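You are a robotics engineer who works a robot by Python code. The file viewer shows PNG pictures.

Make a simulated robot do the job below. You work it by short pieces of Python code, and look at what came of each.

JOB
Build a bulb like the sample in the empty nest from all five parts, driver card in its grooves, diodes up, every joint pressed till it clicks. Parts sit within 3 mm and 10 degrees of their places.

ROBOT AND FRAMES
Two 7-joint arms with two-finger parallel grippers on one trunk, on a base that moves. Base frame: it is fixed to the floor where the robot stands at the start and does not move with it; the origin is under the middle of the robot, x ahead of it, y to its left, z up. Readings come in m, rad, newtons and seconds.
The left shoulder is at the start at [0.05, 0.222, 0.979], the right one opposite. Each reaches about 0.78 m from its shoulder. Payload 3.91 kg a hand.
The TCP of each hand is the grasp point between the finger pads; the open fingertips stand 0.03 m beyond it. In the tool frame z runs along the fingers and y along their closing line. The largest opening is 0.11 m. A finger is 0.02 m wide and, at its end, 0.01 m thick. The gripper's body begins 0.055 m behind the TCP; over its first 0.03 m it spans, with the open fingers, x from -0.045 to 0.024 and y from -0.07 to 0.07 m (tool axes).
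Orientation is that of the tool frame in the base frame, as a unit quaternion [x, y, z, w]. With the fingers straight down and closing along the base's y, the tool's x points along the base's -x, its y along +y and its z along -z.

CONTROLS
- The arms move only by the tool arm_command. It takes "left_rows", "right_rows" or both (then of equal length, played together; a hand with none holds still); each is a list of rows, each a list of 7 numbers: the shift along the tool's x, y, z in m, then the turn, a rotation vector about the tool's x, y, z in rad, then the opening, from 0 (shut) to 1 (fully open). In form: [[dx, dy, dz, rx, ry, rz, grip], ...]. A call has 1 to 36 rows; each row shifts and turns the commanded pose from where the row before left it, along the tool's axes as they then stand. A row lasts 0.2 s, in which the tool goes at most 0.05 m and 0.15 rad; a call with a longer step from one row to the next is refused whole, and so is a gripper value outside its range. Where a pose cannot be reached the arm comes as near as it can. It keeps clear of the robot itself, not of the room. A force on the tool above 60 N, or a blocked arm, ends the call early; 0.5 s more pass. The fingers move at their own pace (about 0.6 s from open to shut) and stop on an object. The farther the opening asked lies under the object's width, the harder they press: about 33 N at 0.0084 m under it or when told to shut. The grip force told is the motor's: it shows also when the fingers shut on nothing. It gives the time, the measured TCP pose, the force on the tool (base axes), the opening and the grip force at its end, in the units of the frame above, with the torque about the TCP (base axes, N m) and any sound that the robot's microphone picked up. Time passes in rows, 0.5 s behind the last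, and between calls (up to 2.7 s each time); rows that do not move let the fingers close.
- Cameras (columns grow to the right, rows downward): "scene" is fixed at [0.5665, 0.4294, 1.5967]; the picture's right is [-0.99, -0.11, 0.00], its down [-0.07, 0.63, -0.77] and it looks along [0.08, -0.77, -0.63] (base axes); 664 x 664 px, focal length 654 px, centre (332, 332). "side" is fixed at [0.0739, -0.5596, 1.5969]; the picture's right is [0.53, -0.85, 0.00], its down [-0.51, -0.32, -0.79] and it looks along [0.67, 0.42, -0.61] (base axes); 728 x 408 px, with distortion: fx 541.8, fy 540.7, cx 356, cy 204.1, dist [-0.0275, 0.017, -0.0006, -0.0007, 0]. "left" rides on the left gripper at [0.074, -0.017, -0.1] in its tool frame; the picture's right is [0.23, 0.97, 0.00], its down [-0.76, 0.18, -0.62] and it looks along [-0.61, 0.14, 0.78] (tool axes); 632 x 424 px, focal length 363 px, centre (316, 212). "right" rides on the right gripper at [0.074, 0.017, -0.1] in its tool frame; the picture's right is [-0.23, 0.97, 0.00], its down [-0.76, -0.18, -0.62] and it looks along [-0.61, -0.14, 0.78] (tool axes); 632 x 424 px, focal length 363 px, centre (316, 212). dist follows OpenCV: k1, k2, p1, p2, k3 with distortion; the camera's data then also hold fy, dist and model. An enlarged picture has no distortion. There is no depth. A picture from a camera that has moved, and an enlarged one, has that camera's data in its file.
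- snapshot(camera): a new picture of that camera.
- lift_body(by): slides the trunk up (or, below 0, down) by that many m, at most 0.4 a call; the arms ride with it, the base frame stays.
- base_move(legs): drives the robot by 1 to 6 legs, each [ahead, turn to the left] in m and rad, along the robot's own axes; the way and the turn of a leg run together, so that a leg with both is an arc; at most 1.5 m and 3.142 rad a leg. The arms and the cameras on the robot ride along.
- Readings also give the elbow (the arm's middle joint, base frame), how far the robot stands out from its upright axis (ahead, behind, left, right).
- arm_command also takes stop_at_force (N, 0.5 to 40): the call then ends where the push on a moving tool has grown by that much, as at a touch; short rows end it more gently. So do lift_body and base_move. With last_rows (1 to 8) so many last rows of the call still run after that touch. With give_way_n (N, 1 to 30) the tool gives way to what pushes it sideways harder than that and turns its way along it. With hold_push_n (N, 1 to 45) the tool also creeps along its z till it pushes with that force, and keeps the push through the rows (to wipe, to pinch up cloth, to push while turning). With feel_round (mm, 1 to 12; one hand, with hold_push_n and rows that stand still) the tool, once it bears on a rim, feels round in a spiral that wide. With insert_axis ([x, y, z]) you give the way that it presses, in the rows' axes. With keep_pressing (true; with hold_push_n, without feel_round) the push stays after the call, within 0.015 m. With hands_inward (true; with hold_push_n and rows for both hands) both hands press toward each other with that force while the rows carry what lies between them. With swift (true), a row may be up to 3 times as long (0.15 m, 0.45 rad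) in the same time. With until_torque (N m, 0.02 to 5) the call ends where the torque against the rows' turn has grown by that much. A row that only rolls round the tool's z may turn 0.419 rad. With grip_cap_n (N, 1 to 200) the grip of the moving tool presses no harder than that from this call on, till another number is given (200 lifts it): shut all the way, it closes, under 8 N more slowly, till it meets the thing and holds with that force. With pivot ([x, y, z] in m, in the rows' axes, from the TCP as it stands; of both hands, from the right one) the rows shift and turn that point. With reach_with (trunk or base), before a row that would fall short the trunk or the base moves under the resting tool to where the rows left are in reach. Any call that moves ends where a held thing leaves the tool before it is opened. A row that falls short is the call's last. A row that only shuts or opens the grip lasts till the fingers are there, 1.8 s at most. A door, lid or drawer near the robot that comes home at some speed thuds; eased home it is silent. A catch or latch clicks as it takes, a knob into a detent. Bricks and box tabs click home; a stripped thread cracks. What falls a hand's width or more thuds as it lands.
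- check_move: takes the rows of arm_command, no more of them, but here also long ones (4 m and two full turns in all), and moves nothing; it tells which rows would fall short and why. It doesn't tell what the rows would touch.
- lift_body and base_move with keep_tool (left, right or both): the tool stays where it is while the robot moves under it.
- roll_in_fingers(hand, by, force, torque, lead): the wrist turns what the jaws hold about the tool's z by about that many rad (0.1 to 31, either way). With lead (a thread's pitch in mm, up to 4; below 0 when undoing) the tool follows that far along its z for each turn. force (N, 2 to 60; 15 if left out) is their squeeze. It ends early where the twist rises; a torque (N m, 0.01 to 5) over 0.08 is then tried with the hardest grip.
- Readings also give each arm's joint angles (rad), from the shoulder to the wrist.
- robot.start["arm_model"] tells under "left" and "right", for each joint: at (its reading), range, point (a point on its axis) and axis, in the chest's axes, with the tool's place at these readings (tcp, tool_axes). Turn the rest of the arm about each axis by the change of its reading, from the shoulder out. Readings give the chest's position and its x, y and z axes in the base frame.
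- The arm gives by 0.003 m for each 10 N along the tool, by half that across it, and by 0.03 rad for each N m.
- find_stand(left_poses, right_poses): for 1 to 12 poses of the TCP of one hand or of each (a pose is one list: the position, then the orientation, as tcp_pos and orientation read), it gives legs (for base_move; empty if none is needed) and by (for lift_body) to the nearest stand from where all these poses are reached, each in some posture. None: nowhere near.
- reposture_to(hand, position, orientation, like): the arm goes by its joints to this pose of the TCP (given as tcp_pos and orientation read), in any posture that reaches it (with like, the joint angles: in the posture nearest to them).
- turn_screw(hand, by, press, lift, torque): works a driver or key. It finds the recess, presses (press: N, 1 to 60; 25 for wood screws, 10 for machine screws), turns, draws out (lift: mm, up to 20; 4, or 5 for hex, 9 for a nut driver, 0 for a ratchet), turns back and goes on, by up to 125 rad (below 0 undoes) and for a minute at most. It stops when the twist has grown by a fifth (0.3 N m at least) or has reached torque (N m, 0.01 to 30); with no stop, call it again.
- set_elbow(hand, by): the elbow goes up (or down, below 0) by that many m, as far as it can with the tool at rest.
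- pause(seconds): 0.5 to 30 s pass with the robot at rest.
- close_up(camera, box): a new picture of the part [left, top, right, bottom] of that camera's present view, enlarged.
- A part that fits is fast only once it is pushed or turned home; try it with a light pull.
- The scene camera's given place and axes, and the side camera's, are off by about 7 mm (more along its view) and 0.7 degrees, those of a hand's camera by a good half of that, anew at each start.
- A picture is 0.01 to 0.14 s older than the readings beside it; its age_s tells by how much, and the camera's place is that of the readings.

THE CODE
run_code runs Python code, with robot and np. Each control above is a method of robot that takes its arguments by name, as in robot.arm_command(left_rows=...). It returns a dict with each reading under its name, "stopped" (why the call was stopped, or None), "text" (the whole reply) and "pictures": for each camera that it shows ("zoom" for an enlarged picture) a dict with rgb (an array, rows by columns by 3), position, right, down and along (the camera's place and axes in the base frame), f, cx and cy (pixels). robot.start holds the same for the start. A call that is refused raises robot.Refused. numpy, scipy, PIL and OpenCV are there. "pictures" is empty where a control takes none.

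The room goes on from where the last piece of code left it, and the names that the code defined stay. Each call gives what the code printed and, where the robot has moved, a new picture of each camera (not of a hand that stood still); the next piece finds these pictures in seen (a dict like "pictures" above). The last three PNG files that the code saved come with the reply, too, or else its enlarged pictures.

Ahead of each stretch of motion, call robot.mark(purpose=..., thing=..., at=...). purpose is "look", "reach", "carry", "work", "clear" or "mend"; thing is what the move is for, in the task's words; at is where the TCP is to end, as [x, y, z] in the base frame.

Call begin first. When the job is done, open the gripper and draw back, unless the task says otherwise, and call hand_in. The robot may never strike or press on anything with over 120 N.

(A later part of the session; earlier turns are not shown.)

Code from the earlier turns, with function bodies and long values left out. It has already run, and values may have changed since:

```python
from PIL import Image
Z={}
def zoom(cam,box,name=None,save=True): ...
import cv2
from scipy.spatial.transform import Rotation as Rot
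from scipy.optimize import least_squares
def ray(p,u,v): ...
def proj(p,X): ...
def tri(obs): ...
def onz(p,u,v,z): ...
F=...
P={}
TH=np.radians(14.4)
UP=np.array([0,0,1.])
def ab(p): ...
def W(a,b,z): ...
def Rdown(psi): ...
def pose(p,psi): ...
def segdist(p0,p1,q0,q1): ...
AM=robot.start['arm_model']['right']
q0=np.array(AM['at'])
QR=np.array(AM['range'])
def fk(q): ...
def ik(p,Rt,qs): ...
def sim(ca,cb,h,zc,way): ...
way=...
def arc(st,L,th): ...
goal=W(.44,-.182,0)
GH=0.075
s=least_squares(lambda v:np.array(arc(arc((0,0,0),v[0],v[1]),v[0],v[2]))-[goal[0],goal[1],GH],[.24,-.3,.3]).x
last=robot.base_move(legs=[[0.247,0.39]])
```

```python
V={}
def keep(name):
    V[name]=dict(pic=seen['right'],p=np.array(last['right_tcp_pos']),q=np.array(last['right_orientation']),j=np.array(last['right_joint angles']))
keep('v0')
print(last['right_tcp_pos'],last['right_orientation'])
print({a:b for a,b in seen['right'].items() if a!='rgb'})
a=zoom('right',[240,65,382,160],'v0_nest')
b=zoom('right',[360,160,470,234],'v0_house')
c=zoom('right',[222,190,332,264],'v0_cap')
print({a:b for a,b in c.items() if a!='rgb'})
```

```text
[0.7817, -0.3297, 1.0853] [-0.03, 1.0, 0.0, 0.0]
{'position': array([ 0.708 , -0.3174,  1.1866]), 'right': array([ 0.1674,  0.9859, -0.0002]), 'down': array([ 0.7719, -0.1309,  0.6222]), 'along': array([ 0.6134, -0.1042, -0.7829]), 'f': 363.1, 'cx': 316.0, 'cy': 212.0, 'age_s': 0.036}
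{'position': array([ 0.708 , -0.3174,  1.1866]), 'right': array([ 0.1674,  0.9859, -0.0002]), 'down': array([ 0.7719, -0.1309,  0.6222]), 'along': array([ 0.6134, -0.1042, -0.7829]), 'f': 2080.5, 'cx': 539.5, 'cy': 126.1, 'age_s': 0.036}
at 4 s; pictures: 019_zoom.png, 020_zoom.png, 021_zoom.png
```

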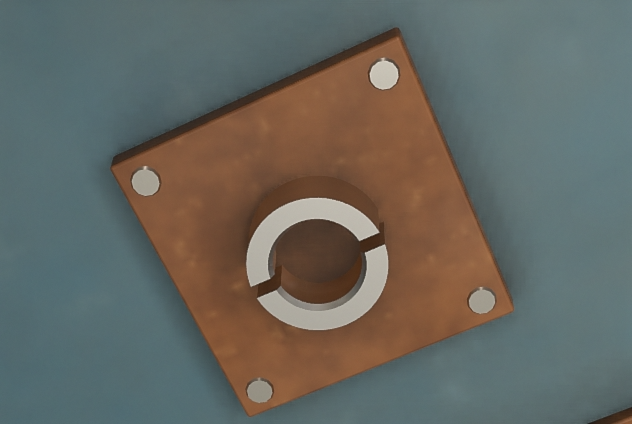

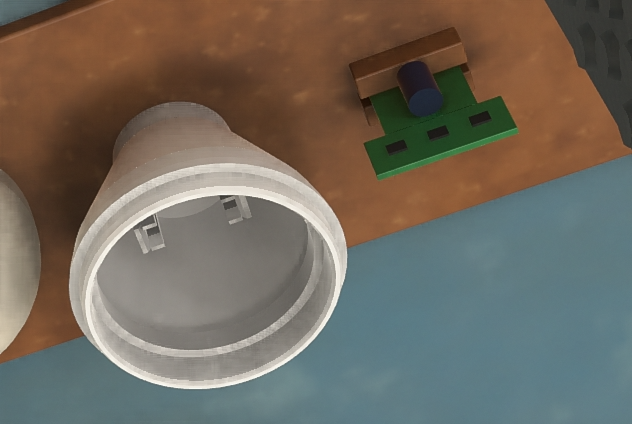

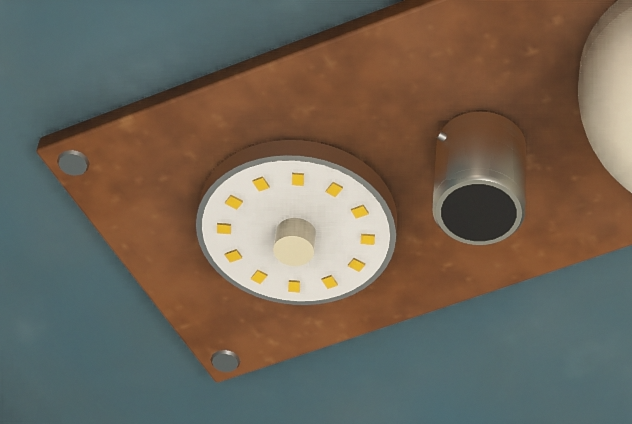

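```python
add={'nest_r_far_left':('v0_nest',482,301),'nest_r_far_right':('v0_nest',260,391),'nest_r_near_left':('v0_nest',384,75),'nest_r_near_right':('v0_nest',146,182),'nest_top':('v0_nest',317.5,265),
'tray_far_right':('v0_cap',225,361),'tray_near_right':('v0_cap',73,163),'knob':('v0_cap',293,251),'cap_top':('v0_cap',479,212),'house_top':('v0_house',211,289),'card_tl':('v0_house',518,133),'card_tr':('v0_house',379,177),'pin':('v0_cap',440,134)}
for k,o in add.items(): F[k].append(o)
F['groove_r']=[('s_house',355,232),('v0_house',151,240)]
for k,o in F.items():
    X,e=tri([(Z[n],u,v) for n,u,v in o]);P[k]=X;print(k,ab(X),e)
gz=P['groove_r'][2]
g1=onz(Z['v0_house'],143,242,gz);g2=onz(Z['v0_house'],248,208,gz);print(ab(g1),ab(g2),np.linalg.norm(g1-g2))
def circ(p,uvs,z):
    X=np.array([onz(p,u,v,z) for u,v in uvs])[:,:2]
    A=np.c_[2*X,np.ones(len(X))];s=np.linalg.lstsq(A,(X**2).sum(1),rcond=None)[0]
    return ab([s[0],s[1],z]),2*np.sqrt(s[2]+s[0]**2+s[1]**2)
print('nest out',circ(Z['s_nest'],[(200,288),(432,258),(305,195),(302,352),(329,192)],.8088))
print('nest chamfer',circ(Z['s_nest'],[(236,280),(397,262),(306,217),(303,327)],.8088))
print('slot',np.linalg.norm(onz(Z['s_nest'],303,340,.8088)-onz(Z['s_nest'],326,337,.8088)))
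print('cap',circ(Z['s_cap'],[(219,325),(352,309),(290,276),(280,360)],.8188))
print('board',circ(Z['v0_cap'],[(197,228),(396,232),(296,155),(298,304)],.799))
print('house rim',circ(Z['v0_house'],[(82,300),(341,272),(225,186),(198,389)],.8445))
```

```text
nest_r_far_left [ 0.7935 -0.5263  0.796 ] [0.0051, 0.002, 0.0033]
nest_r_far_right [ 0.7937 -0.5915  0.7958] [0.0053, 0.0024, 0.0035]
nest_r_near_left [ 0.7289 -0.5267  0.7953] [0.0053, 0.0019, 0.0036]
nest_r_near_right [ 0.7289 -0.592   0.7951] [0.0055, 0.0022, 0.0038]
nest_top [ 0.7612 -0.5592  0.8088] [0.0054, 0.0023, 0.0035]
tray_far_left [ 0.9248 -0.3969  0.7944] [0.0032, 0.0032]
tray_near_left [ 0.8498 -0.397   0.7944] [0.0032, 0.0032]
tray_far_right [ 0.926  -0.7189  0.7941] [0.0055, 0.0035, 0.0035]
tray_near_right [ 0.8514 -0.7191  0.7941] [0.0056, 0.0031, 0.0038]
knob [ 0.8883 -0.6766  0.8079] [0.0056, 0.0032, 0.0036]
cap_top [ 0.8868 -0.6253  0.8198] [0.0053, 0.0031, 0.003]
house_top [ 0.8887 -0.5043  0.8452] [0.0049, 0.0027, 0.0024]
card_tl [ 0.8889 -0.4354  0.8275] [0.0051, 0.0022, 0.003]
card_tr [ 0.8887 -0.4645  0.8275] [0.0049, 0.0024, 0.0025]
pin [ 0.8758 -0.6305  0.8005] [0.0055, 0.0031, 0.0031]
groove_r [ 0.8881 -0.5128  0.8214] [0.0042, 0.0042]
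[ 0.8928 -0.5163  0.8214] [ 0.8932 -0.4928  0.8214] 0.02354937675563894
nest out (array([ 0.7565, -0.5545,  0.8088]), np.float64(0.035443588907719245))
nest chamfer (array([ 0.7565, -0.5546,  0.8088]), np.float64(0.0247545020310964))
slot 0.003494083443467897
cap (array([ 0.8825, -0.6205,  0.8188]), np.float64(0.0203601031235186))
board (array([ 0.8942, -0.6776,  0.799 ]), np.float64(0.049242147652646916))
house rim (array([ 0.8929, -0.5051,  0.8445]), np.float64(0.05392838315567111))
at 4 s; pictures: none, as the robot has not moved
```

```python
from scipy.spatial.transform import Slerp
def cur():
    return np.array(last['right_tcp_pos']),Rot.from_quat(last['right_orientation']).as_matrix()
def psi_of(Rm): return np.degrees(np.arctan2(Rm[1,0],Rm[0,0]))%360
def rows_from(p,Rm,poses,grips):
    rows=[]
    for (pn,Rn),g in zip(poses,grips):
        rows.append([float(x) for x in np.r_[Rm.T@(pn-p),Rot.from_matrix(Rm.T@Rn).as_rotvec(),np.clip(g,0,1)]]);p,Rm=pn,Rn
    return rows
def bez(C,s):
    C=[np.array(c,float) for c in C]
    while len(C)>1: C=[a*(1-s)+b*s for a,b in zip(C[:-1],C[1:])]
    return C[0]
def plan(p1,R1,g0,g1=None,via=(),vmax=0.035,wmax=0.13,start=None,nmin=3,rot_win=(0,1),g_win=(0,1)):
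    p,Rm=start if start else cur()
    if g1 is None:g1=g0
    sl=Slerp([0,1],Rot.from_matrix([Rm,R1]))
    for n in range(nmin,37):
        t=np.linspace(0,1,n+1)[1:];ss=0.35*t+0.65*(3*t**2-2*t**3)
        win=lambda s,w:float(np.clip((s-w[0])/(w[1]-w[0]),0,1))
        poses=[(bez([p,*via,p1],s),sl(win(s,rot_win)).as_matrix()) for s in ss]
        rows=rows_from(p,Rm,poses,[g0+(g1-g0)*win(s,g_win) for s in ss])
        A=np.array(rows)
        if np.linalg.norm(A[:,:3],axis=1).max()<=vmax and np.linalg.norm(A[:,3:6],axis=1).max()<=wmax: return rows,poses
    raise Exception('too long')
def report(r):
    Rm=Rot.from_quat(r['right_orientation']).as_matrix()
    print('stopped',r['stopped'],'| tcp ab',ab(r['right_tcp_pos']),'psi %.2f'%psi_of(Rm),'z',ab(Rm[:,2]),'F',r['right_ft_force'],'T',r['right_torque'],'gap',r['right_finger_gap'],r['right_grip_force'])
    print('  q',r['right_joint angles'],'elbow',ab(r['right_elbow']),'chest',r['chest position'],'t',r['time_s'])
    known=('time_s','left_','right_tcp','right_ori','right_ft_force:','right_torque:','right_finger','right_grip','right_joint','right_elbow','trunk','robot x','stands','chest')
    for l in r['text'].split('\n'):
        if not l.startswith(known): print('  >>',l)
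def go(rows,**kw):
    global last
    last=robot.arm_command(right_rows=rows,**kw);report(last);return last
rows,_=plan(W(.889,-.626,.895),Rdown(80),1,0.045/.11)
print(len(rows));print(robot.check_move(right_rows=rows)['text'])
robot.mark(purpose='reach',thing='bayonet cap',at=list(map(float,W(.889,-.626,.84))))
go(rows);
```

```text
19
every row is in reach
stopped None | tcp ab [ 0.8873 -0.6278  0.8954] psi 80.18 z [-0.0027  0.0009 -1.    ] F [0.5, -0.4, -0.6] T [0.0, -0.02, -0.01] gap 0.0446 0.2
  q [2.149, 0.78, -2.203, 1.236, -1.126, 1.527, -1.023] elbow [ 0.5978 -0.6451  1.0891] chest [0.473, -0.072, 0.9779] t 8.7
  >> right joints allow a turn about the tool's z of: [4.014, -1.92]
at 9 s; pictures: scene, right, side
```

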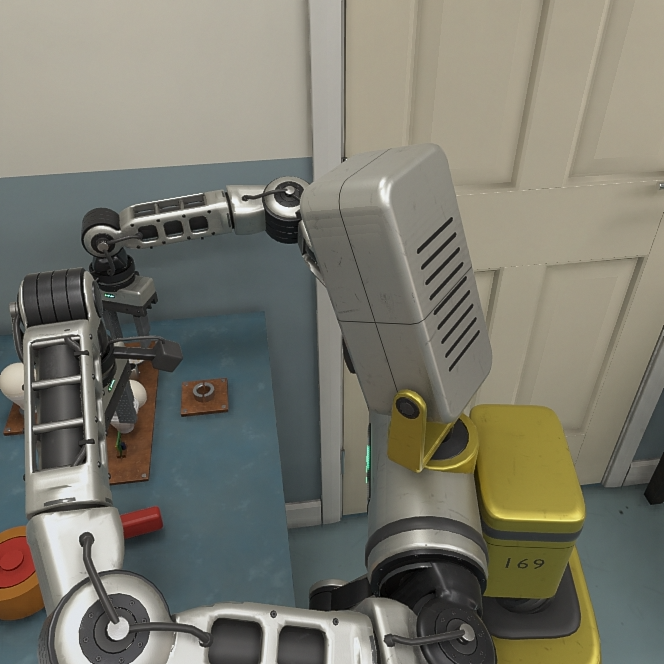

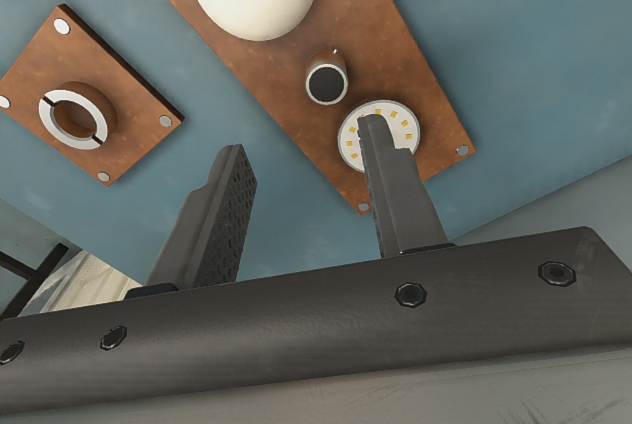

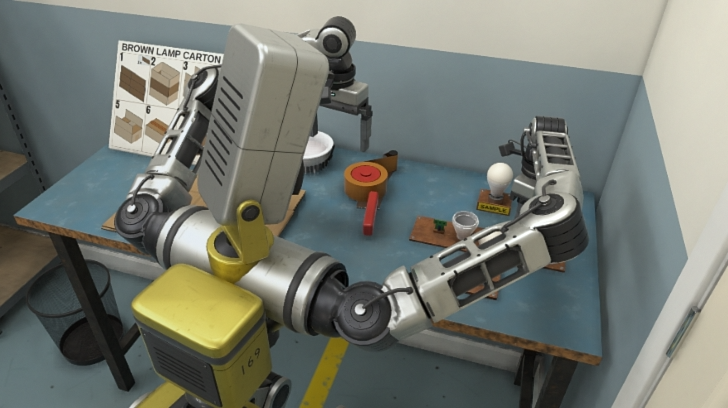

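```python
keep('v1')
print(last['right_tcp_pos'],last['right_orientation'])
print({a:b for a,b in seen['right'].items() if a!='rgb'})
a=zoom('right',[0,5,280,193],'v1_nest')
b=zoom('right',[274,38,380,109],'v1_cap')
c=zoom('right',[300,95,490,222],'v1_board')
```

```text
[1.0155, -0.3874, 0.8954] [0.765, 0.644, -0.001, -0.001]
{'position': array([ 1.0455, -0.3169,  0.9956]), 'right': array([ 0.9206, -0.3905, -0.0033]), 'down': array([-0.3034, -0.7208,  0.6233]), 'along': array([-0.2457, -0.5728, -0.782 ]), 'f': 363.1, 'cx': 316.0, 'cy': 212.0, 'age_s': 0.036}
at 9 s; pictures: 025_zoom.png, 026_zoom.png, 027_zoom.png
```

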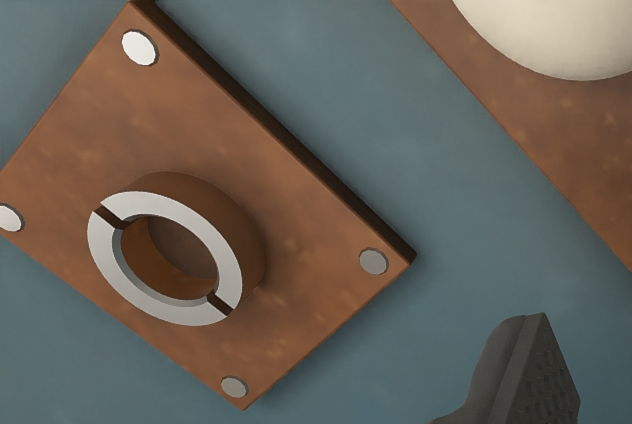

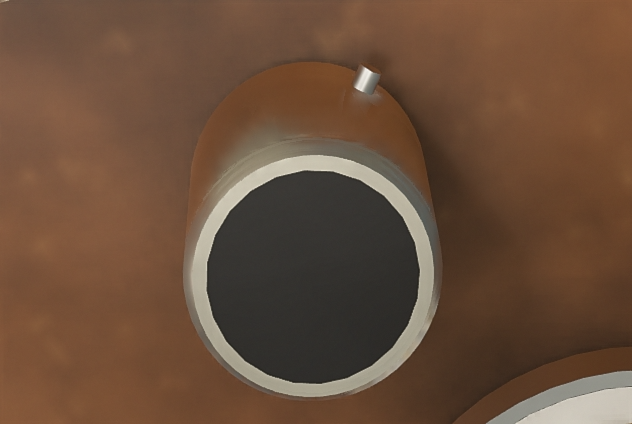

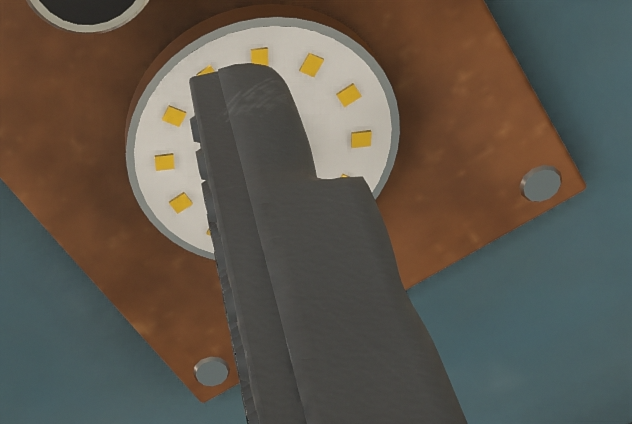

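```python
a=zoom('right',[180,130,286,201],'v1_fl')
b=zoom('right',[325,100,431,171],'v1_fr')
im=Image.fromarray(V['v0']['pic']['rgb'])
w=Image.new('RGB',(1200,600));w.paste(im.crop((125,145,200,220)).resize((600,600),Image.BICUBIC),(0,0));w.paste(im.crop((425,85,500,160)).resize((600,600),Image.BICUBIC),(600,0))
Image.fromarray(a['rgb']).save('a.png');Image.fromarray(b['rgb']).save('b.png');w.save('c.png')
```

```text
at 9 s; pictures: a.png, b.png, c.png
```

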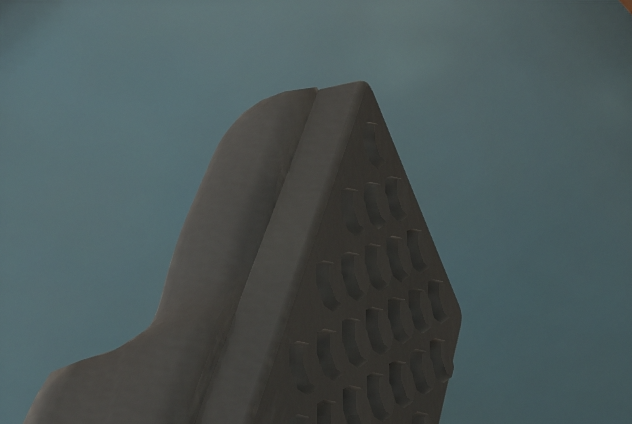

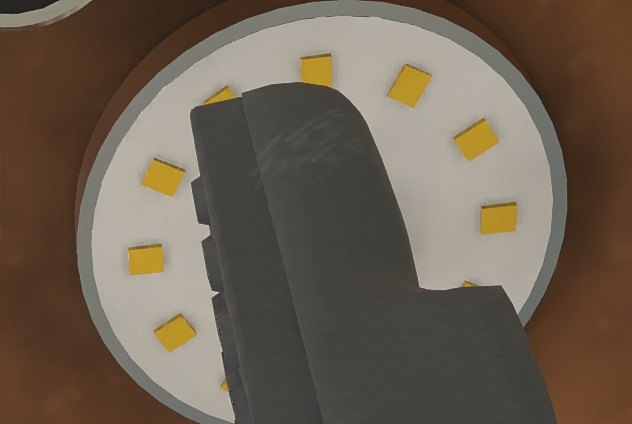

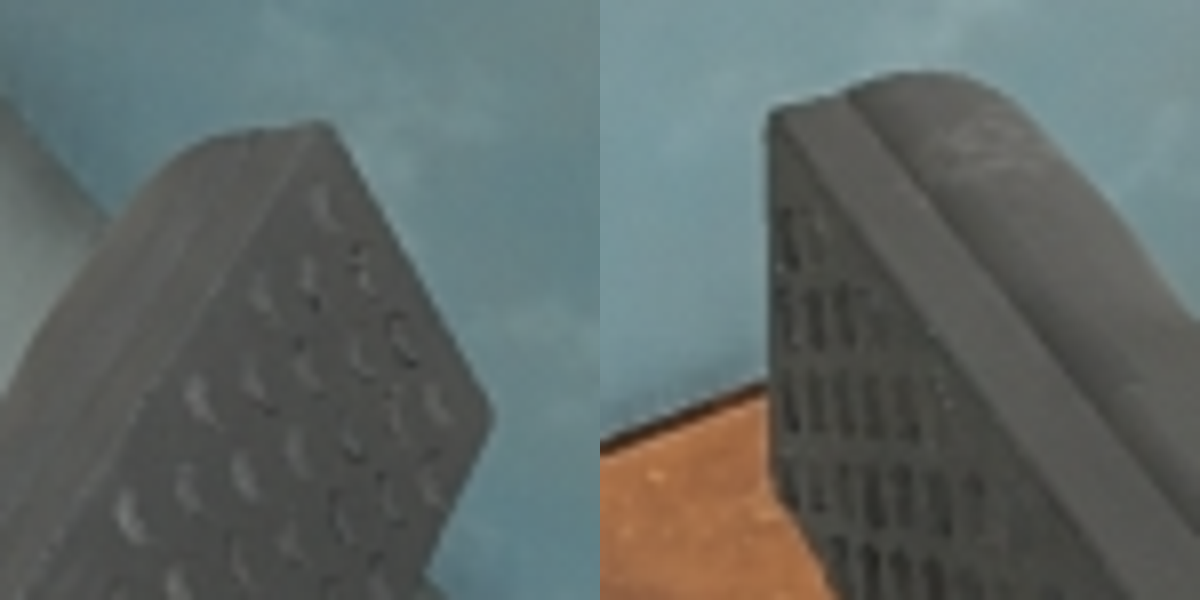

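```python
def orth(M): u,_,vt=np.linalg.svd(M);return u@vt
def camR(p): return orth(np.stack([p['right'],p['down'],p['along']],1))
az=np.radians(13.17);el=np.arcsin(.6228)
RM=np.stack([[-np.sin(az),np.cos(az),0],[-np.cos(el)*np.cos(az),-np.cos(el)*np.sin(az),-np.sin(el)],[-np.sin(el)*np.cos(az),-np.sin(el)*np.sin(az),np.cos(el)]],1)
PM=np.array([.074,.0173,-.1])
def tool_from_cam(p):
    Rt=camR(p)@RM.T;return np.array(p['position'])-Rt@PM,Rt
for k,v in V.items():
    pt,Rt=tool_from_cam(v['pic']);print(k,pt-v['p'],Rot.from_matrix(Rt@Rot.from_quat(v['q']).as_matrix().T).as_rotvec())
add={'nest_r_far_left':('v1_nest',139,48),'nest_r_far_right':('v1_nest',373,261),'nest_r_near_left':('v1_nest',6,219),'nest_r_near_right':('v1_nest',233,387),
'tray_far_right':('v1_board',541,185),'tray_near_right':('v1_board',211,372),'cap_top':('v1_cap',313,278)}
for k,o in add.items(): F[k].append(o)
Z['v0_full']=V['v0']['pic']
# finger corners: (image,u,v,sx,sy,gap)
FC=[('v1_fl',367,80,1,-1,.0446),('v1_fl',462,314,-1,-1,.0446),('v1_fr',190,108,1,1,.0446),
('v0_full',125+328/8,145+119/8,1,-1,.1099),('v0_full',125+497/8,145+415/8,-1,-1,.1099),('v0_full',425+167/8,85+108/8,1,1,.1099),('v0_full',425+170/8,85+480/8,-1,1,.1099)]
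def vname(n): return n.split('_')[0]
def tool_meas(k):
    pt,Rt=tool_from_cam(V[k]['pic']);return (pt+V[k]['p'])/2,Rt
CAL={}
def corr(n,cal=None,frame='base'):
    cal=cal or CAL;p=dict(Z[n]);k=vname(n)
    if k[0] in 'sd':
        e=cal[k[0]];Rc=Rot.from_rotvec(e[3:]).as_matrix()@camR(p);pos=p['position']+e[:3]
    else:
        e=cal['m'];Rc=Rot.from_rotvec(e[3:]).as_matrix()@RM;pos=PM+e[:3]
        if frame=='base':
            pt,Rt=tool_of(k,cal);pos=pt+Rt@pos;Rc=Rt@Rc
    p.update(position=pos,right=Rc[:,0],down=Rc[:,1],along=Rc[:,2]);return p
def tool_of(k,cal=None):
    cal=cal or CAL;pt,Rt=tool_meas(k);e=cal.get(k,np.zeros(6))
    return pt+e[:3],Rot.from_rotvec(e[3:]).as_matrix()@Rt
SKIP={'pin','groove_r'}
def bundle(verbose=True):
    global CAL,FG
    keys=[k for k in F if k not in SKIP];cams=['s','d','m']+list(V)
    for k in keys:
        if k not in P: P[k]=tri([(corr(n),u,v) for n,u,v in F[k]])[0]
    sig={'s':[.006]*3+[.01]*3,'d':[.006]*3+[.01]*3,'m':[.003]*3+[.005]*3}
    names={n for k in keys for n,_,_ in F[k]}
    def un(x):
        cal={c:x[6*i:6*i+6] for i,c in enumerate(cams)};o=6*len(cams)
        return cal,x[o:o+3],{k:x[o+3+3*i:o+6+3*i] for i,k in enumerate(keys)}
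    def f(x,lab=None):
        cal,fg,X=un(x);C={n:corr(n,cal) for n in names};r=[]
        for k in keys:
            for n,u,v in F[k]:
                e=(proj(C[n],X[k])[0]-[u,v]);r+=list(e/1.2)
                if lab is not None and np.abs(e).max()>2.5: print(k,n,e)
        for n,u,v,sx,sy,g in FC:
            e=proj(corr(n,cal,'tool'),[sx*fg[0],sy*(g/2+fg[1]),fg[2]])[0]-[u,v];r+=list(e/(.45*Z[n]['f']/363))
            if lab is not None: print('fc',n,e)
        for c in cams: r+=list(cal[c]/np.array(sig.get(c,[.0004]*3+[.001]*3)))
        r+=list((fg-[.01,.0004,.03])/[.0007,.0005,.001])
        for grp in ('nest_r','tray_','led'):
            zz=np.array([X[k][2] for k in keys if k.startswith(grp)])
            if len(zz): r+=list((zz-zz.mean())/.0001)
        return np.array(r)
    x0=np.r_[np.concatenate([CAL.get(c,np.zeros(6)) for c in cams]),[.01,.0004,.03],np.concatenate([P[k] for k in keys])]
    s=least_squares(f,x0,x_scale=.001,loss='soft_l1',f_scale=2)
    CAL,FG,X=un(s.x);P.update(X)
    sd=np.sqrt(np.diag(np.linalg.inv(s.jac.T@s.jac)));cs,_,Xs=un(sd)
    if verbose:
        f(s.x,1);print('cost',s.cost,len(s.fun)-len(s.x),'finger',FG)
        for c in cams: print(c,CAL[c],cs[c] if c=='m' else '')
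        for k in keys: print(k,ab(P[k]),Xs[k])
bundle()
```

```text
v0 [ 0.0011 -0.0004  0.0012] [-0.      0.0008  0.0017]
v1 [0.     0.0006 0.0002] [0.0005 0.0005 0.0001]
fc v1_fl [ 0.033  -0.4843]
fc v1_fl [0.3051 1.0955]
fc v1_fr [ 0.5856 -0.1192]
fc v0_full [ 0.1125 -0.0809]
fc v0_full [0.0074 0.0589]
fc v0_full [-0.1635  0.1312]
fc v0_full [ 0.1188 -0.1082]
cost 12.993247839789458 74 finger [0.0096 0.0008 0.0299]
s [ 0.0033  0.0117  0.0022 -0.0014 -0.0061  0.0036] 
d [ 0.0023  0.0039 -0.0048 -0.0013 -0.0021  0.0001] 
m [-0.0048  0.0041  0.0007  0.0014 -0.      0.0023] [0.0004 0.0003 0.001  0.0015 0.0018 0.0014]
v0 [-0.     -0.0003 -0.     -0.0003  0.0001 -0.0004] 
v1 [-0.      0.0002  0.      0.     -0.0001  0.0002] 
nest_r_far_left [ 0.8048 -0.5257  0.7886] [0.0005 0.0004 0.0012]
nest_r_far_right [ 0.805  -0.5916  0.7886] [0.0004 0.0004 0.0012]
nest_r_near_left [ 0.7389 -0.5258  0.7886] [0.0005 0.0004 0.0012]
nest_r_near_right [ 0.7389 -0.5918  0.7886] [0.0004 0.0004 0.0012]
nest_top [ 0.7719 -0.5588  0.8018] [0.0005 0.0004 0.0012]
tray_far_left [ 0.9396 -0.3953  0.7865] [0.0007 0.0007 0.0013]
tray_near_left [ 0.8637 -0.3955  0.7865] [0.0007 0.0006 0.0013]
tray_far_right [ 0.94   -0.7212  0.7865] [0.0005 0.0006 0.0013]
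tray_near_right [ 0.8641 -0.7213  0.7865] [0.0005 0.0006 0.0013]
knob [ 0.9016 -0.6782  0.8002] [0.0005 0.0005 0.0013]
cap_top [ 0.9003 -0.6264  0.812 ] [0.0004 0.0005 0.0013]
house_top [ 0.9019 -0.5034  0.8377] [0.0006 0.0005 0.0013]
card_tl [ 0.9018 -0.4336  0.82  ] [0.0006 0.0006 0.0013]
card_tr [ 0.9017 -0.463   0.8199] [0.0006 0.0005 0.0013]
at 9 s; pictures: none, as the robot has not moved
```

```python
def ctri(obs): return tri([(corr(n),u,v) for n,u,v in obs])
X,e=ctri([('s_cap',384,378),('d_cap',213,217),('v0_cap',439,133)]);print(ab(X),e,np.degrees(np.arctan2(*(P['cap_top']-X)[1::-1])),np.linalg.norm((P['cap_top']-X)[:2]))
Y,e=ctri([('s_cap',237,440),('v1_cap',371,67)]);print(ab(Y),e,np.degrees(np.arctan2(*(Y-P['cap_top'])[1::-1])),np.linalg.norm((P['cap_top']-Y)[:2]))
print(np.degrees(np.arctan2(*(Y-X)[1::-1])))
d=onz(corr('s_cap'),237,440,X[2])-onz(corr('s_cap'),384,378,X[2]);print(np.degrees(np.arctan2(d[1],d[0])))
zn=P['nest_top'][2]
for n,u0,u1 in [('s_nest',(314,351),(317,193)),('v0_nest',(382,242),(254,292)),('v1_nest',(97,208),(232,313))]:
    A=onz(corr(n),*u0,zn);B=onz(corr(n),*u1,zn);d=A-B;print(n,np.degrees(np.arctan2(d[1],d[0])),ab((A+B)/2),np.linalg.norm(d))
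print('cap',circ(corr('v1_cap'),[(183,270),(442,268),(313,138)],P['cap_top'][2]-.001))
print('cap bottom',[circ(corr('v1_cap'),[(190,180),(315,61),(228,100),(405,105)],z) for z in (.785,.787)])
print('nest in',circ(corr('s_nest'),[(245,292),(392,270),(306,230)],zn-.0015))
print('nest chamfer',circ(corr('s_nest'),[(236,280),(397,262),(306,217),(303,327)],zn))
print(ab(ctri([('s_nest',67,541),('d_nest',195,37)])[0]),ab(ctri([('s_nest',586,484),('d_nest',135,297),('v0_nest',399,36)])[0]))
```

```text
[ 0.8886 -0.6315  0.7928] [0.0003, 0.0005, 0.0004] 38.056756330842646 0.012802137994893293
[ 0.9114 -0.6205  0.7918] [0.0001, 0.0001] 42.209956068945424 0.012578971977062892
40.115089483717234
41.79789809443866
s_nest 104.17259346532182 [ 0.7719 -0.5587  0.8018] 0.0359152829153964
v0_nest 102.92892885137945 [ 0.7725 -0.559   0.8018] 0.03544330566565393
v1_nest 105.3425190652943 [ 0.7719 -0.5591  0.8018] 0.03595133716439758
cap (array([ 0.9003, -0.6263,  0.811 ]), np.float64(0.02191417157820865))
cap bottom [(array([ 0.8999, -0.6277,  0.785 ]), np.float64(0.02305891552356811)), (array([ 0.9002, -0.6272,  0.787 ]), np.float64(0.022839104483194858))]
nest in (array([ 0.7717, -0.5586,  0.8003]), np.float64(0.02300107464554268))
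nest chamfer (array([ 0.7717, -0.5589,  0.8018]), np.float64(0.025181647466893938))
[ 0.8111 -0.5191  0.7877] [ 0.7318 -0.5192  0.788 ]
at 9 s; pictures: none, as the robot has not moved
```

```python
def cur():
    pic=last.get('pictures',{}).get('right') if last.get('pictures') else None
    if pic is None: pic=robot.snapshot(camera='right')['pictures']['right']
    pt,Rt=tool_from_cam(pic);return (pt+np.array(last['right_tcp_pos']))/2,Rt
tgt=P['cap_top'].copy();tgt[2]=.832
rows,_=plan(tgt,Rdown(80),.045/.11,.036/.11,via=[tgt+UP*.04],vmax=.015)
robot.mark(purpose='reach',thing='bayonet cap',at=list(map(float,tgt)))
go(rows);print(ab(cur()[0]),ab(tgt),psi_of(cur()[1]))
```

```text
stopped None | tcp ab [ 0.9007 -0.6266  0.8308] psi 79.86 z [ 0.  0. -1.] F [-0.7, -0.3, 0.2] T [0.01, 0.02, -0.01] gap 0.0356 0.0
  q [1.993, 0.777, -2.169, 1.225, -1.187, 1.408, -1.007] elbow [ 0.6162 -0.6469  1.0589] chest [0.4735, -0.0724, 0.9767] t 10.5
  >> right joints allow a turn about the tool's z of: [4.014, -1.92]
[ 0.9005 -0.6271  0.8306] [ 0.9003 -0.6264  0.832 ] 79.93679788118777
at 11 s; pictures: scene, right, side
```

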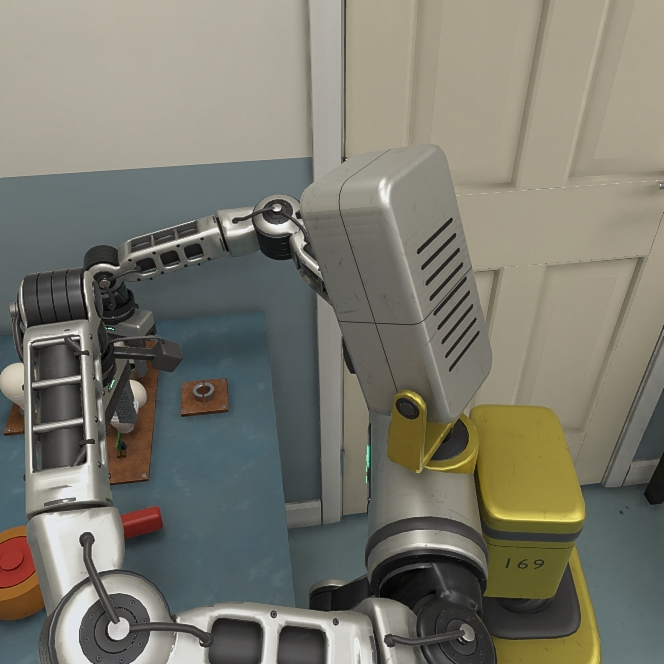

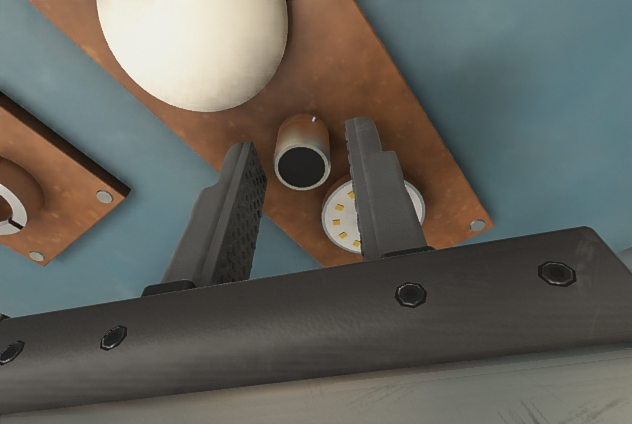

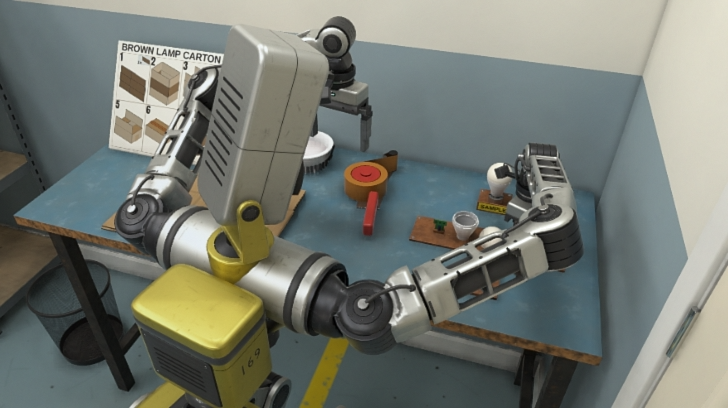

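```python
keep('v2')
a=zoom('right',[235,105,370,196],'v2_cap')
b=zoom('right',[0,170,150,271],'v2_nest')
c=zoom('right',[420,185,526,256],'v2_tr')
for n,ks in [('v2_cap',['cap_top']),('v2_nest',['nest_r_far_right','nest_r_near_right']),('v2_tr',['tray_far_right'])]:
    for k in ks: print(n,k,proj(corr(n),P[k]))
```

```text
v2_cap cap_top [[311.8365 285.6444]]
v2_nest nest_r_far_right [[436.2474 108.5272]]
v2_nest nest_r_near_right [[151.4057 358.9076]]
v2_tr tray_far_right [[345.4821 235.6938]]
at 11 s; pictures: 035_zoom.png, 036_zoom.png, 037_zoom.png
```

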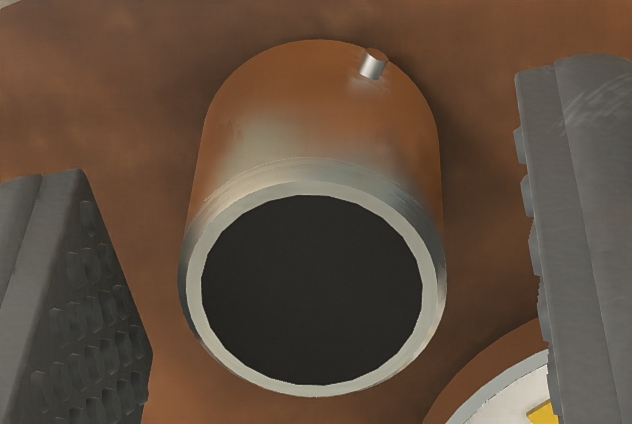

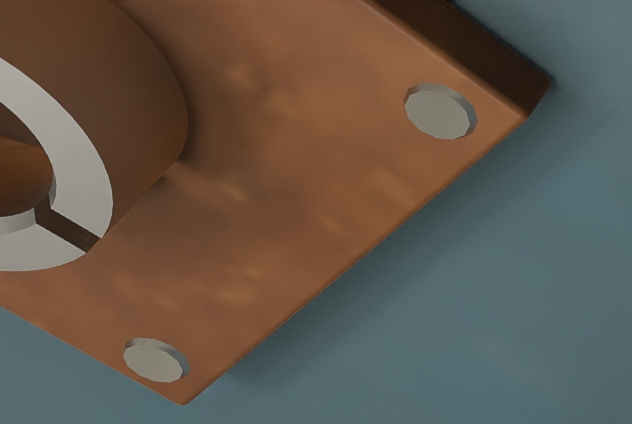

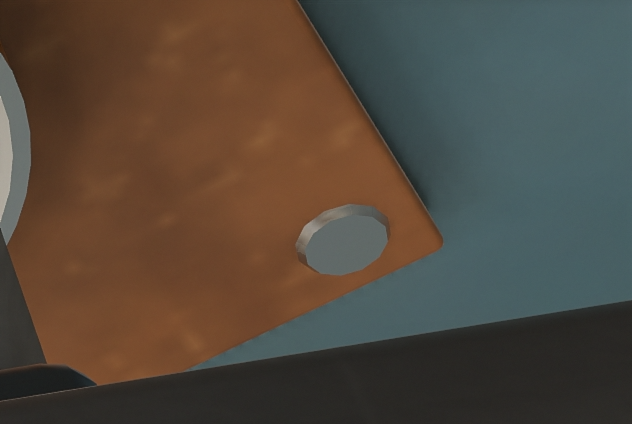

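```python
F['nest_r_far_right'].append(('v2_nest',440,114));F['nest_r_near_right'].append(('v2_nest',153,363));F['tray_far_right'].append(('v2_tr',344,245))
F['cap_top'].append(('v2_cap',311.7,293.5))
FC+=[('v2_cap',80,168,1,-1,.0356),('v2_cap',153,354,-1,-1,.0356),('v2_cap',514,72,1,1,.0356)]
bundle(False)
pt,Rt=tool_of('v2');print('cap in tool',Rt.T@(P['cap_top']-pt),CAL['m'],CAL['v2'],ab(P['nest_top']))
go([[0,0,0,0,0,0,0]])
if 0.017<last['right_finger_gap']<0.024:
    tgt=P['nest_top'].copy();tgt[2]=.854
    robot.mark(purpose='carry',thing='bayonet cap',at=list(map(float,tgt-UP*.021)))
    p,_=cur()
    rows,_=plan(tgt,Rdown(143.3),0,via=[p+UP*.08,tgt+UP*.05],vmax=.025)
    go(rows);print(ab(cur()[0]),ab(tgt),psi_of(cur()[1]))
```

```text
cap in tool [-0.     -0.0006  0.0183] [-0.0048  0.0043  0.0007  0.0019 -0.0002  0.0029] [ 0.0001  0.0003 -0.0001  0.0003  0.      0.0001] [ 0.7718 -0.559   0.8021]
stopped None | tcp ab [ 0.9007 -0.6266  0.8308] psi 79.86 z [ 0.  0. -1.] F [-0.5, 0.0, 0.1] T [0.0, 0.0, 0.01] gap 0.0205 33.1
  q [1.993, 0.777, -2.169, 1.225, -1.187, 1.408, -1.007] elbow [ 0.6162 -0.6469  1.0589] chest [0.4735, -0.0724, 0.9767] t 11.1
  >> right_mean force: [0.21, 0.23, -0.41]
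  >> right joints allow a turn about the tool's z of: [4.014, -1.92]
stopped None | tcp ab [ 0.7729 -0.5564  0.8543] psi 142.91 z [-0.0011 -0.0017 -1.    ] F [-0.1, 0.2, -0.4] T [0.0, -0.01, 0.01] gap 0.0205 32.7
  q [2.183, 1.122, -2.086, 1.953, -1.321, 1.524, -1.679] elbow [ 0.5194 -0.6914  1.0543] chest [0.4725, -0.0717, 0.9782] t 14.0
  >> right joints allow a turn about the tool's z of: [4.712, -1.222]
[ 0.7733 -0.5563  0.8547] [ 0.7718 -0.559   0.854 ] 143.08955903553328
at 14 s; pictures: scene, right, side
```

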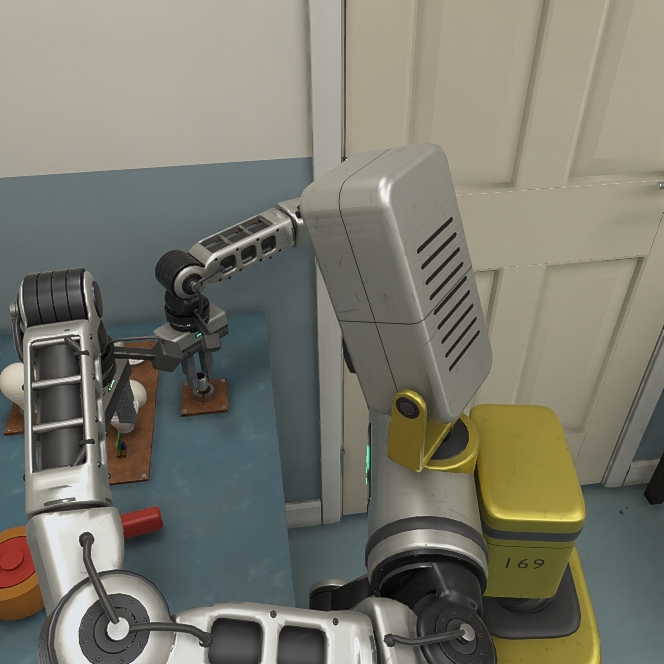

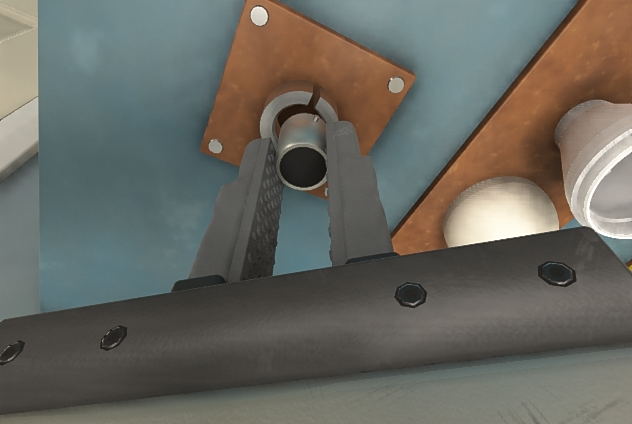

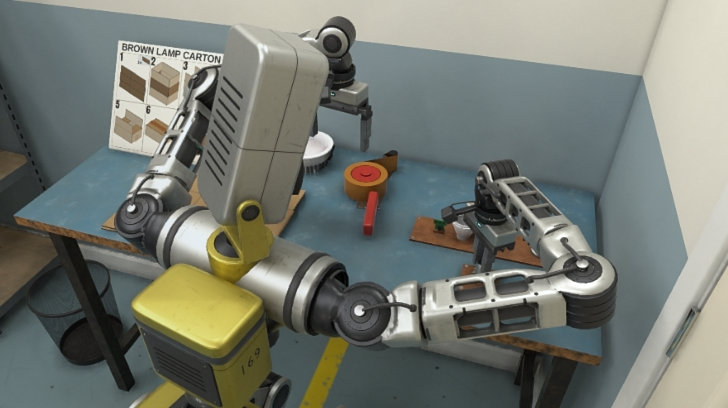

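```python
keep('v3')
a=zoom('right',[220,78,390,192],'v3_cap')
b=zoom('right',[180,0,430,168],'v3_nest')
c=zoom('scene',[175,358,235,418],'s3_nest')
for k in F:
    if k.startswith('nest'): print(k,proj(corr('v3_nest'),P[k]))
```

```text
nest_r_far_left [[547.4372 217.1298]]
nest_r_far_right [[382.8544 486.1829]]
nest_r_near_left [[201.8655  42.6411]]
nest_r_near_right [[ 90.7633 371.6885]]
nest_top [[303.4707 330.2706]]
at 14 s; pictures: 045_zoom.png, 046_zoom.png, 047_zoom.png
```

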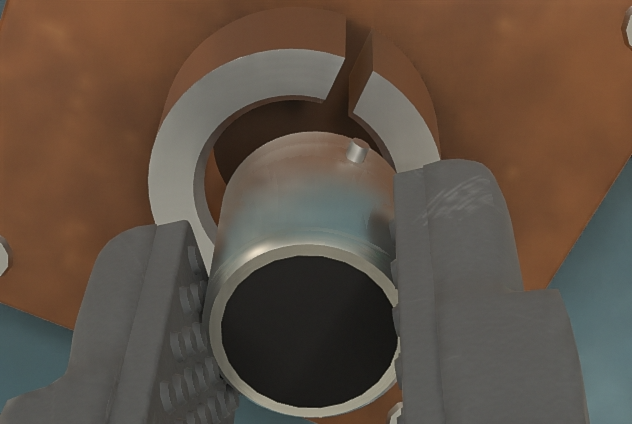

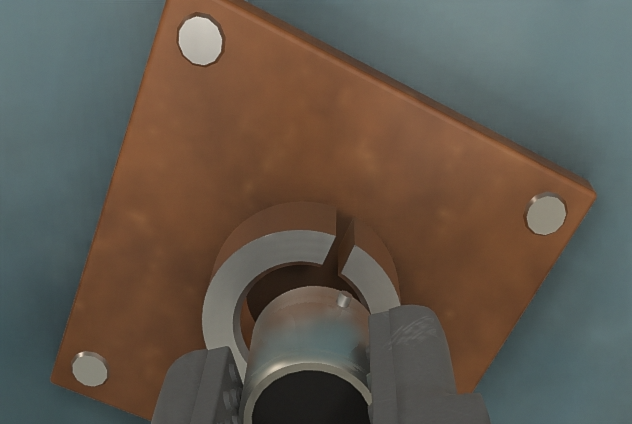

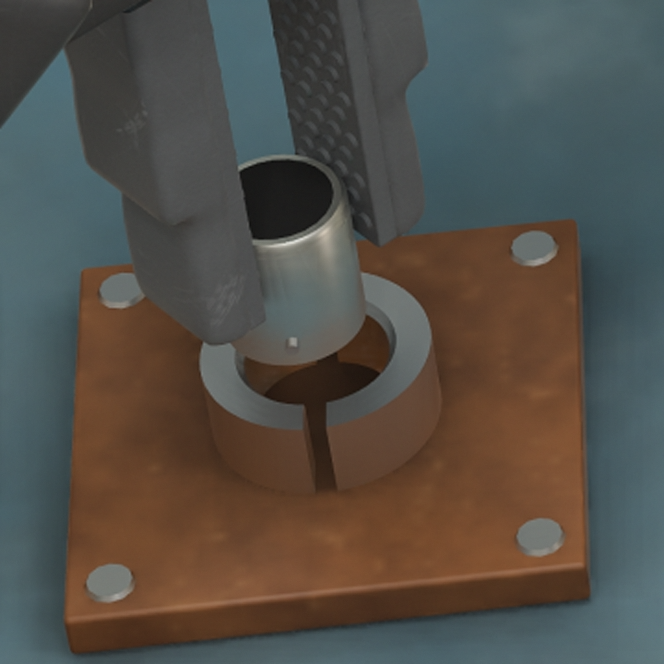

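```python
F['nest_r_far_left'].append(('v3_nest',546.5,216));F['nest_r_near_left'].append(('v3_nest',201,42));F['nest_r_near_right'].append(('v3_nest',89.5,371))
F['nest_slotA']=[('v3_cap',345,57),('s3_nest',301,428),('v0_nest',380,233)]
F['nest_slotB']=[('v3_cap',373,70),('s3_nest',327,426),('v0_nest',384.5,244)]
bundle(False);print(CAL['m'],CAL['v3'],ab(P['nest_top']),ab(P['nest_slotA']),ab(P['nest_slotB']))
NEST=np.mean([P[k] for k in P if k.startswith('nest_r')],0);NEST[2]=P['nest_top'][2];print('nest',ab(NEST))
ct,e=ctri([('v3_cap',310,334),('s3_nest',281,201)]);print('cap top',ab(ct),e)
pn,e=ctri([('v3_cap',360,145),('s3_nest',293,347)]);print('pin',ab(pn),e,np.degrees(np.arctan2(*(pn-ct)[1::-1])))
def ring(c,r,n=90,Rm=np.eye(3)):
    t=np.linspace(0,2*np.pi,n);return np.array(c)+r*(np.c_[np.cos(t),np.sin(t),0*t]@Rm.T)
def overlay(n,curves,fn,scale=2,frame='base'):
    p=corr(n,frame=frame);im=cv2.resize(Z[n]['rgb'],None,fx=scale,fy=scale,interpolation=cv2.INTER_CUBIC).copy()
    cols=[(255,0,0),(0,255,0),(0,128,255),(255,255,0),(255,0,255),(0,255,255)]
    for i,c in enumerate(curves):
        for u in proj(p,c)*scale: cv2.circle(im,(int(round(u[0])),int(round(u[1]))),1 if len(c)>6 else 3,cols[i%6],-1)
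    Image.fromarray(im).save(fn)
cv=[ring(ct,.0101),ring(ct-UP*.025,.011),ring(NEST,.018),[pn]]
overlay('v3_cap',cv,'a.png');overlay('s3_nest',cv,'b.png',1.5)
pt,Rt=tool_of('v3');print(ab(pt),Rt.T@(ct-pt))
```

```text
[-0.0048  0.0043  0.0007  0.002  -0.      0.0029] [ 0.0002 -0.      0.      0.0001 -0.0001 -0.    ] [ 0.7717 -0.559   0.802 ] [ 0.7702 -0.5409  0.8019] [ 0.773  -0.5406  0.803 ]
nest [ 0.7718 -0.5589  0.802 ]
cap top [ 0.7731 -0.5562  0.8365] [0.0005, 0.0005]
pin [ 0.7731 -0.5436  0.8172] [0.0, 0.0] 104.14671882416877
[ 0.7735 -0.5563  0.8547] [ 0.0004 -0.0002  0.0182]
at 14 s; pictures: a.png, b.png
```

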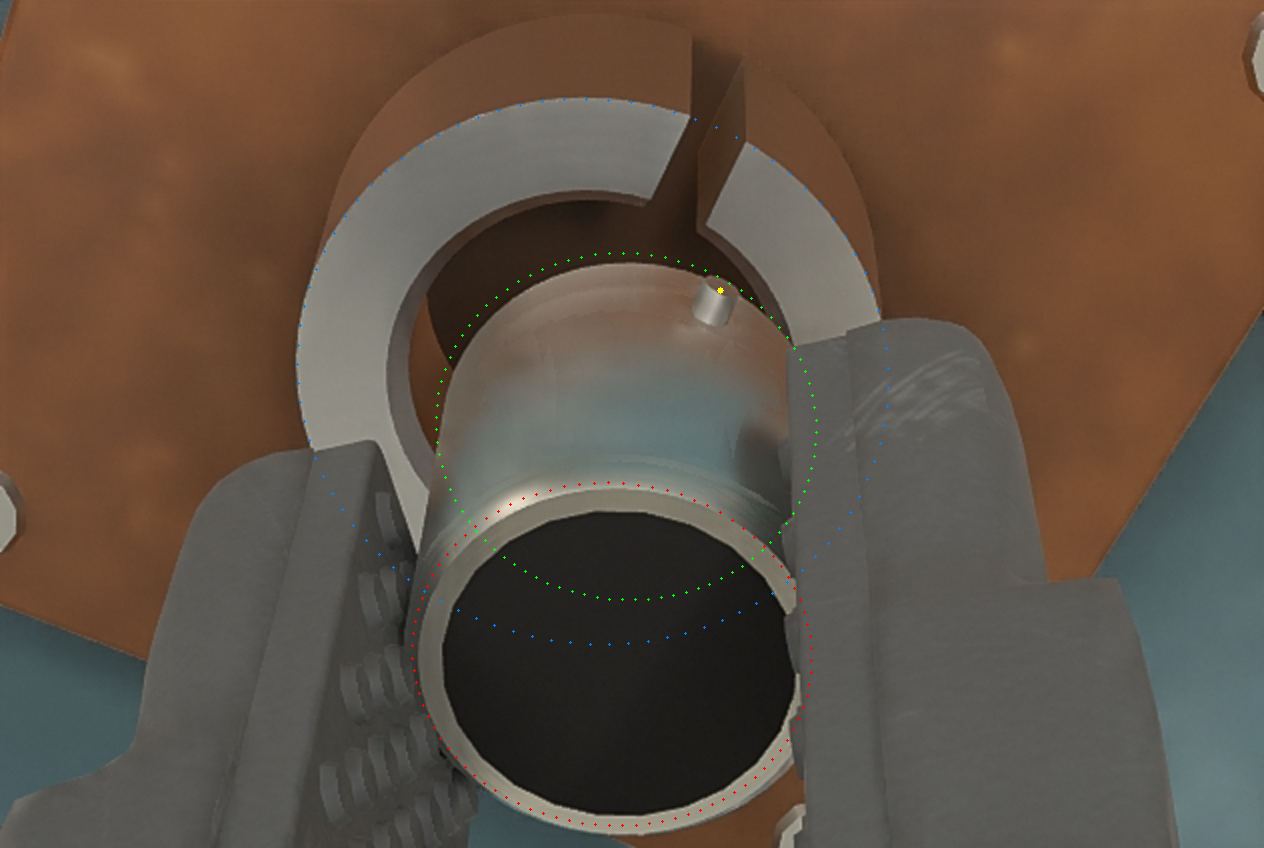

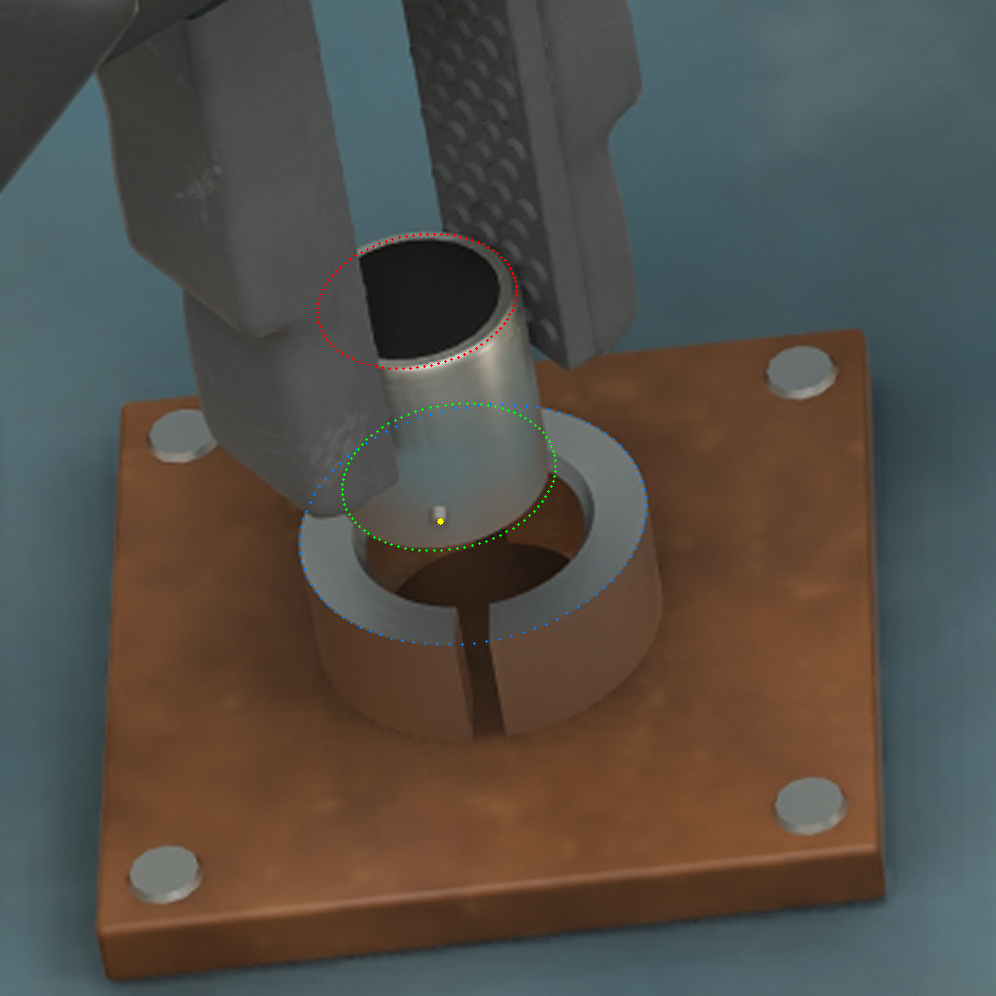

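```python
pt,Rt=tool_of('v3');off=ct-cur()[0];off[2]=0
tgt=NEST-off;tgt[2]=.8475
robot.mark(purpose='carry',thing='bayonet cap',at=[float(tgt[0]),float(tgt[1]),.832])
rows,_=plan(tgt,Rdown(143.3),0,nmin=2)
go(rows);p,Rm=cur();print(ab(p),ab(tgt),psi_of(Rm))
if np.linalg.norm((p-tgt)[:2])<.0009:
    t2=tgt.copy();t2[2]=.8295
    rows,_=plan(t2,Rdown(143.3),0,via=[tgt-UP*.002],vmax=.004)
    go(rows,stop_at_force=5);print(ab(cur()[0]))
zoom('scene',[175,358,235,418]);zoom('right',[220,90,390,204]);
```

```text
stopped None | tcp ab [ 0.7718 -0.5593  0.8471] psi 143.53 z [ 0.0017 -0.0011 -1.    ] F [-0.1, -0.2, -0.4] T [0.04, 0.0, 0.01] gap 0.0205 33.0
  q [2.192, 1.129, -2.122, 1.958, -1.33, 1.497, -1.696] elbow [ 0.5184 -0.693   1.0542] chest [0.4735, -0.072, 0.9787] t 14.8
  >> right joints allow a turn about the tool's z of: [4.712, -1.222]
[ 0.7718 -0.5599  0.8473] [ 0.7721 -0.559   0.8475] 143.42644122700935
at 15 s; pictures: scene, right, side, 052_zoom.png, 053_zoom.png
```

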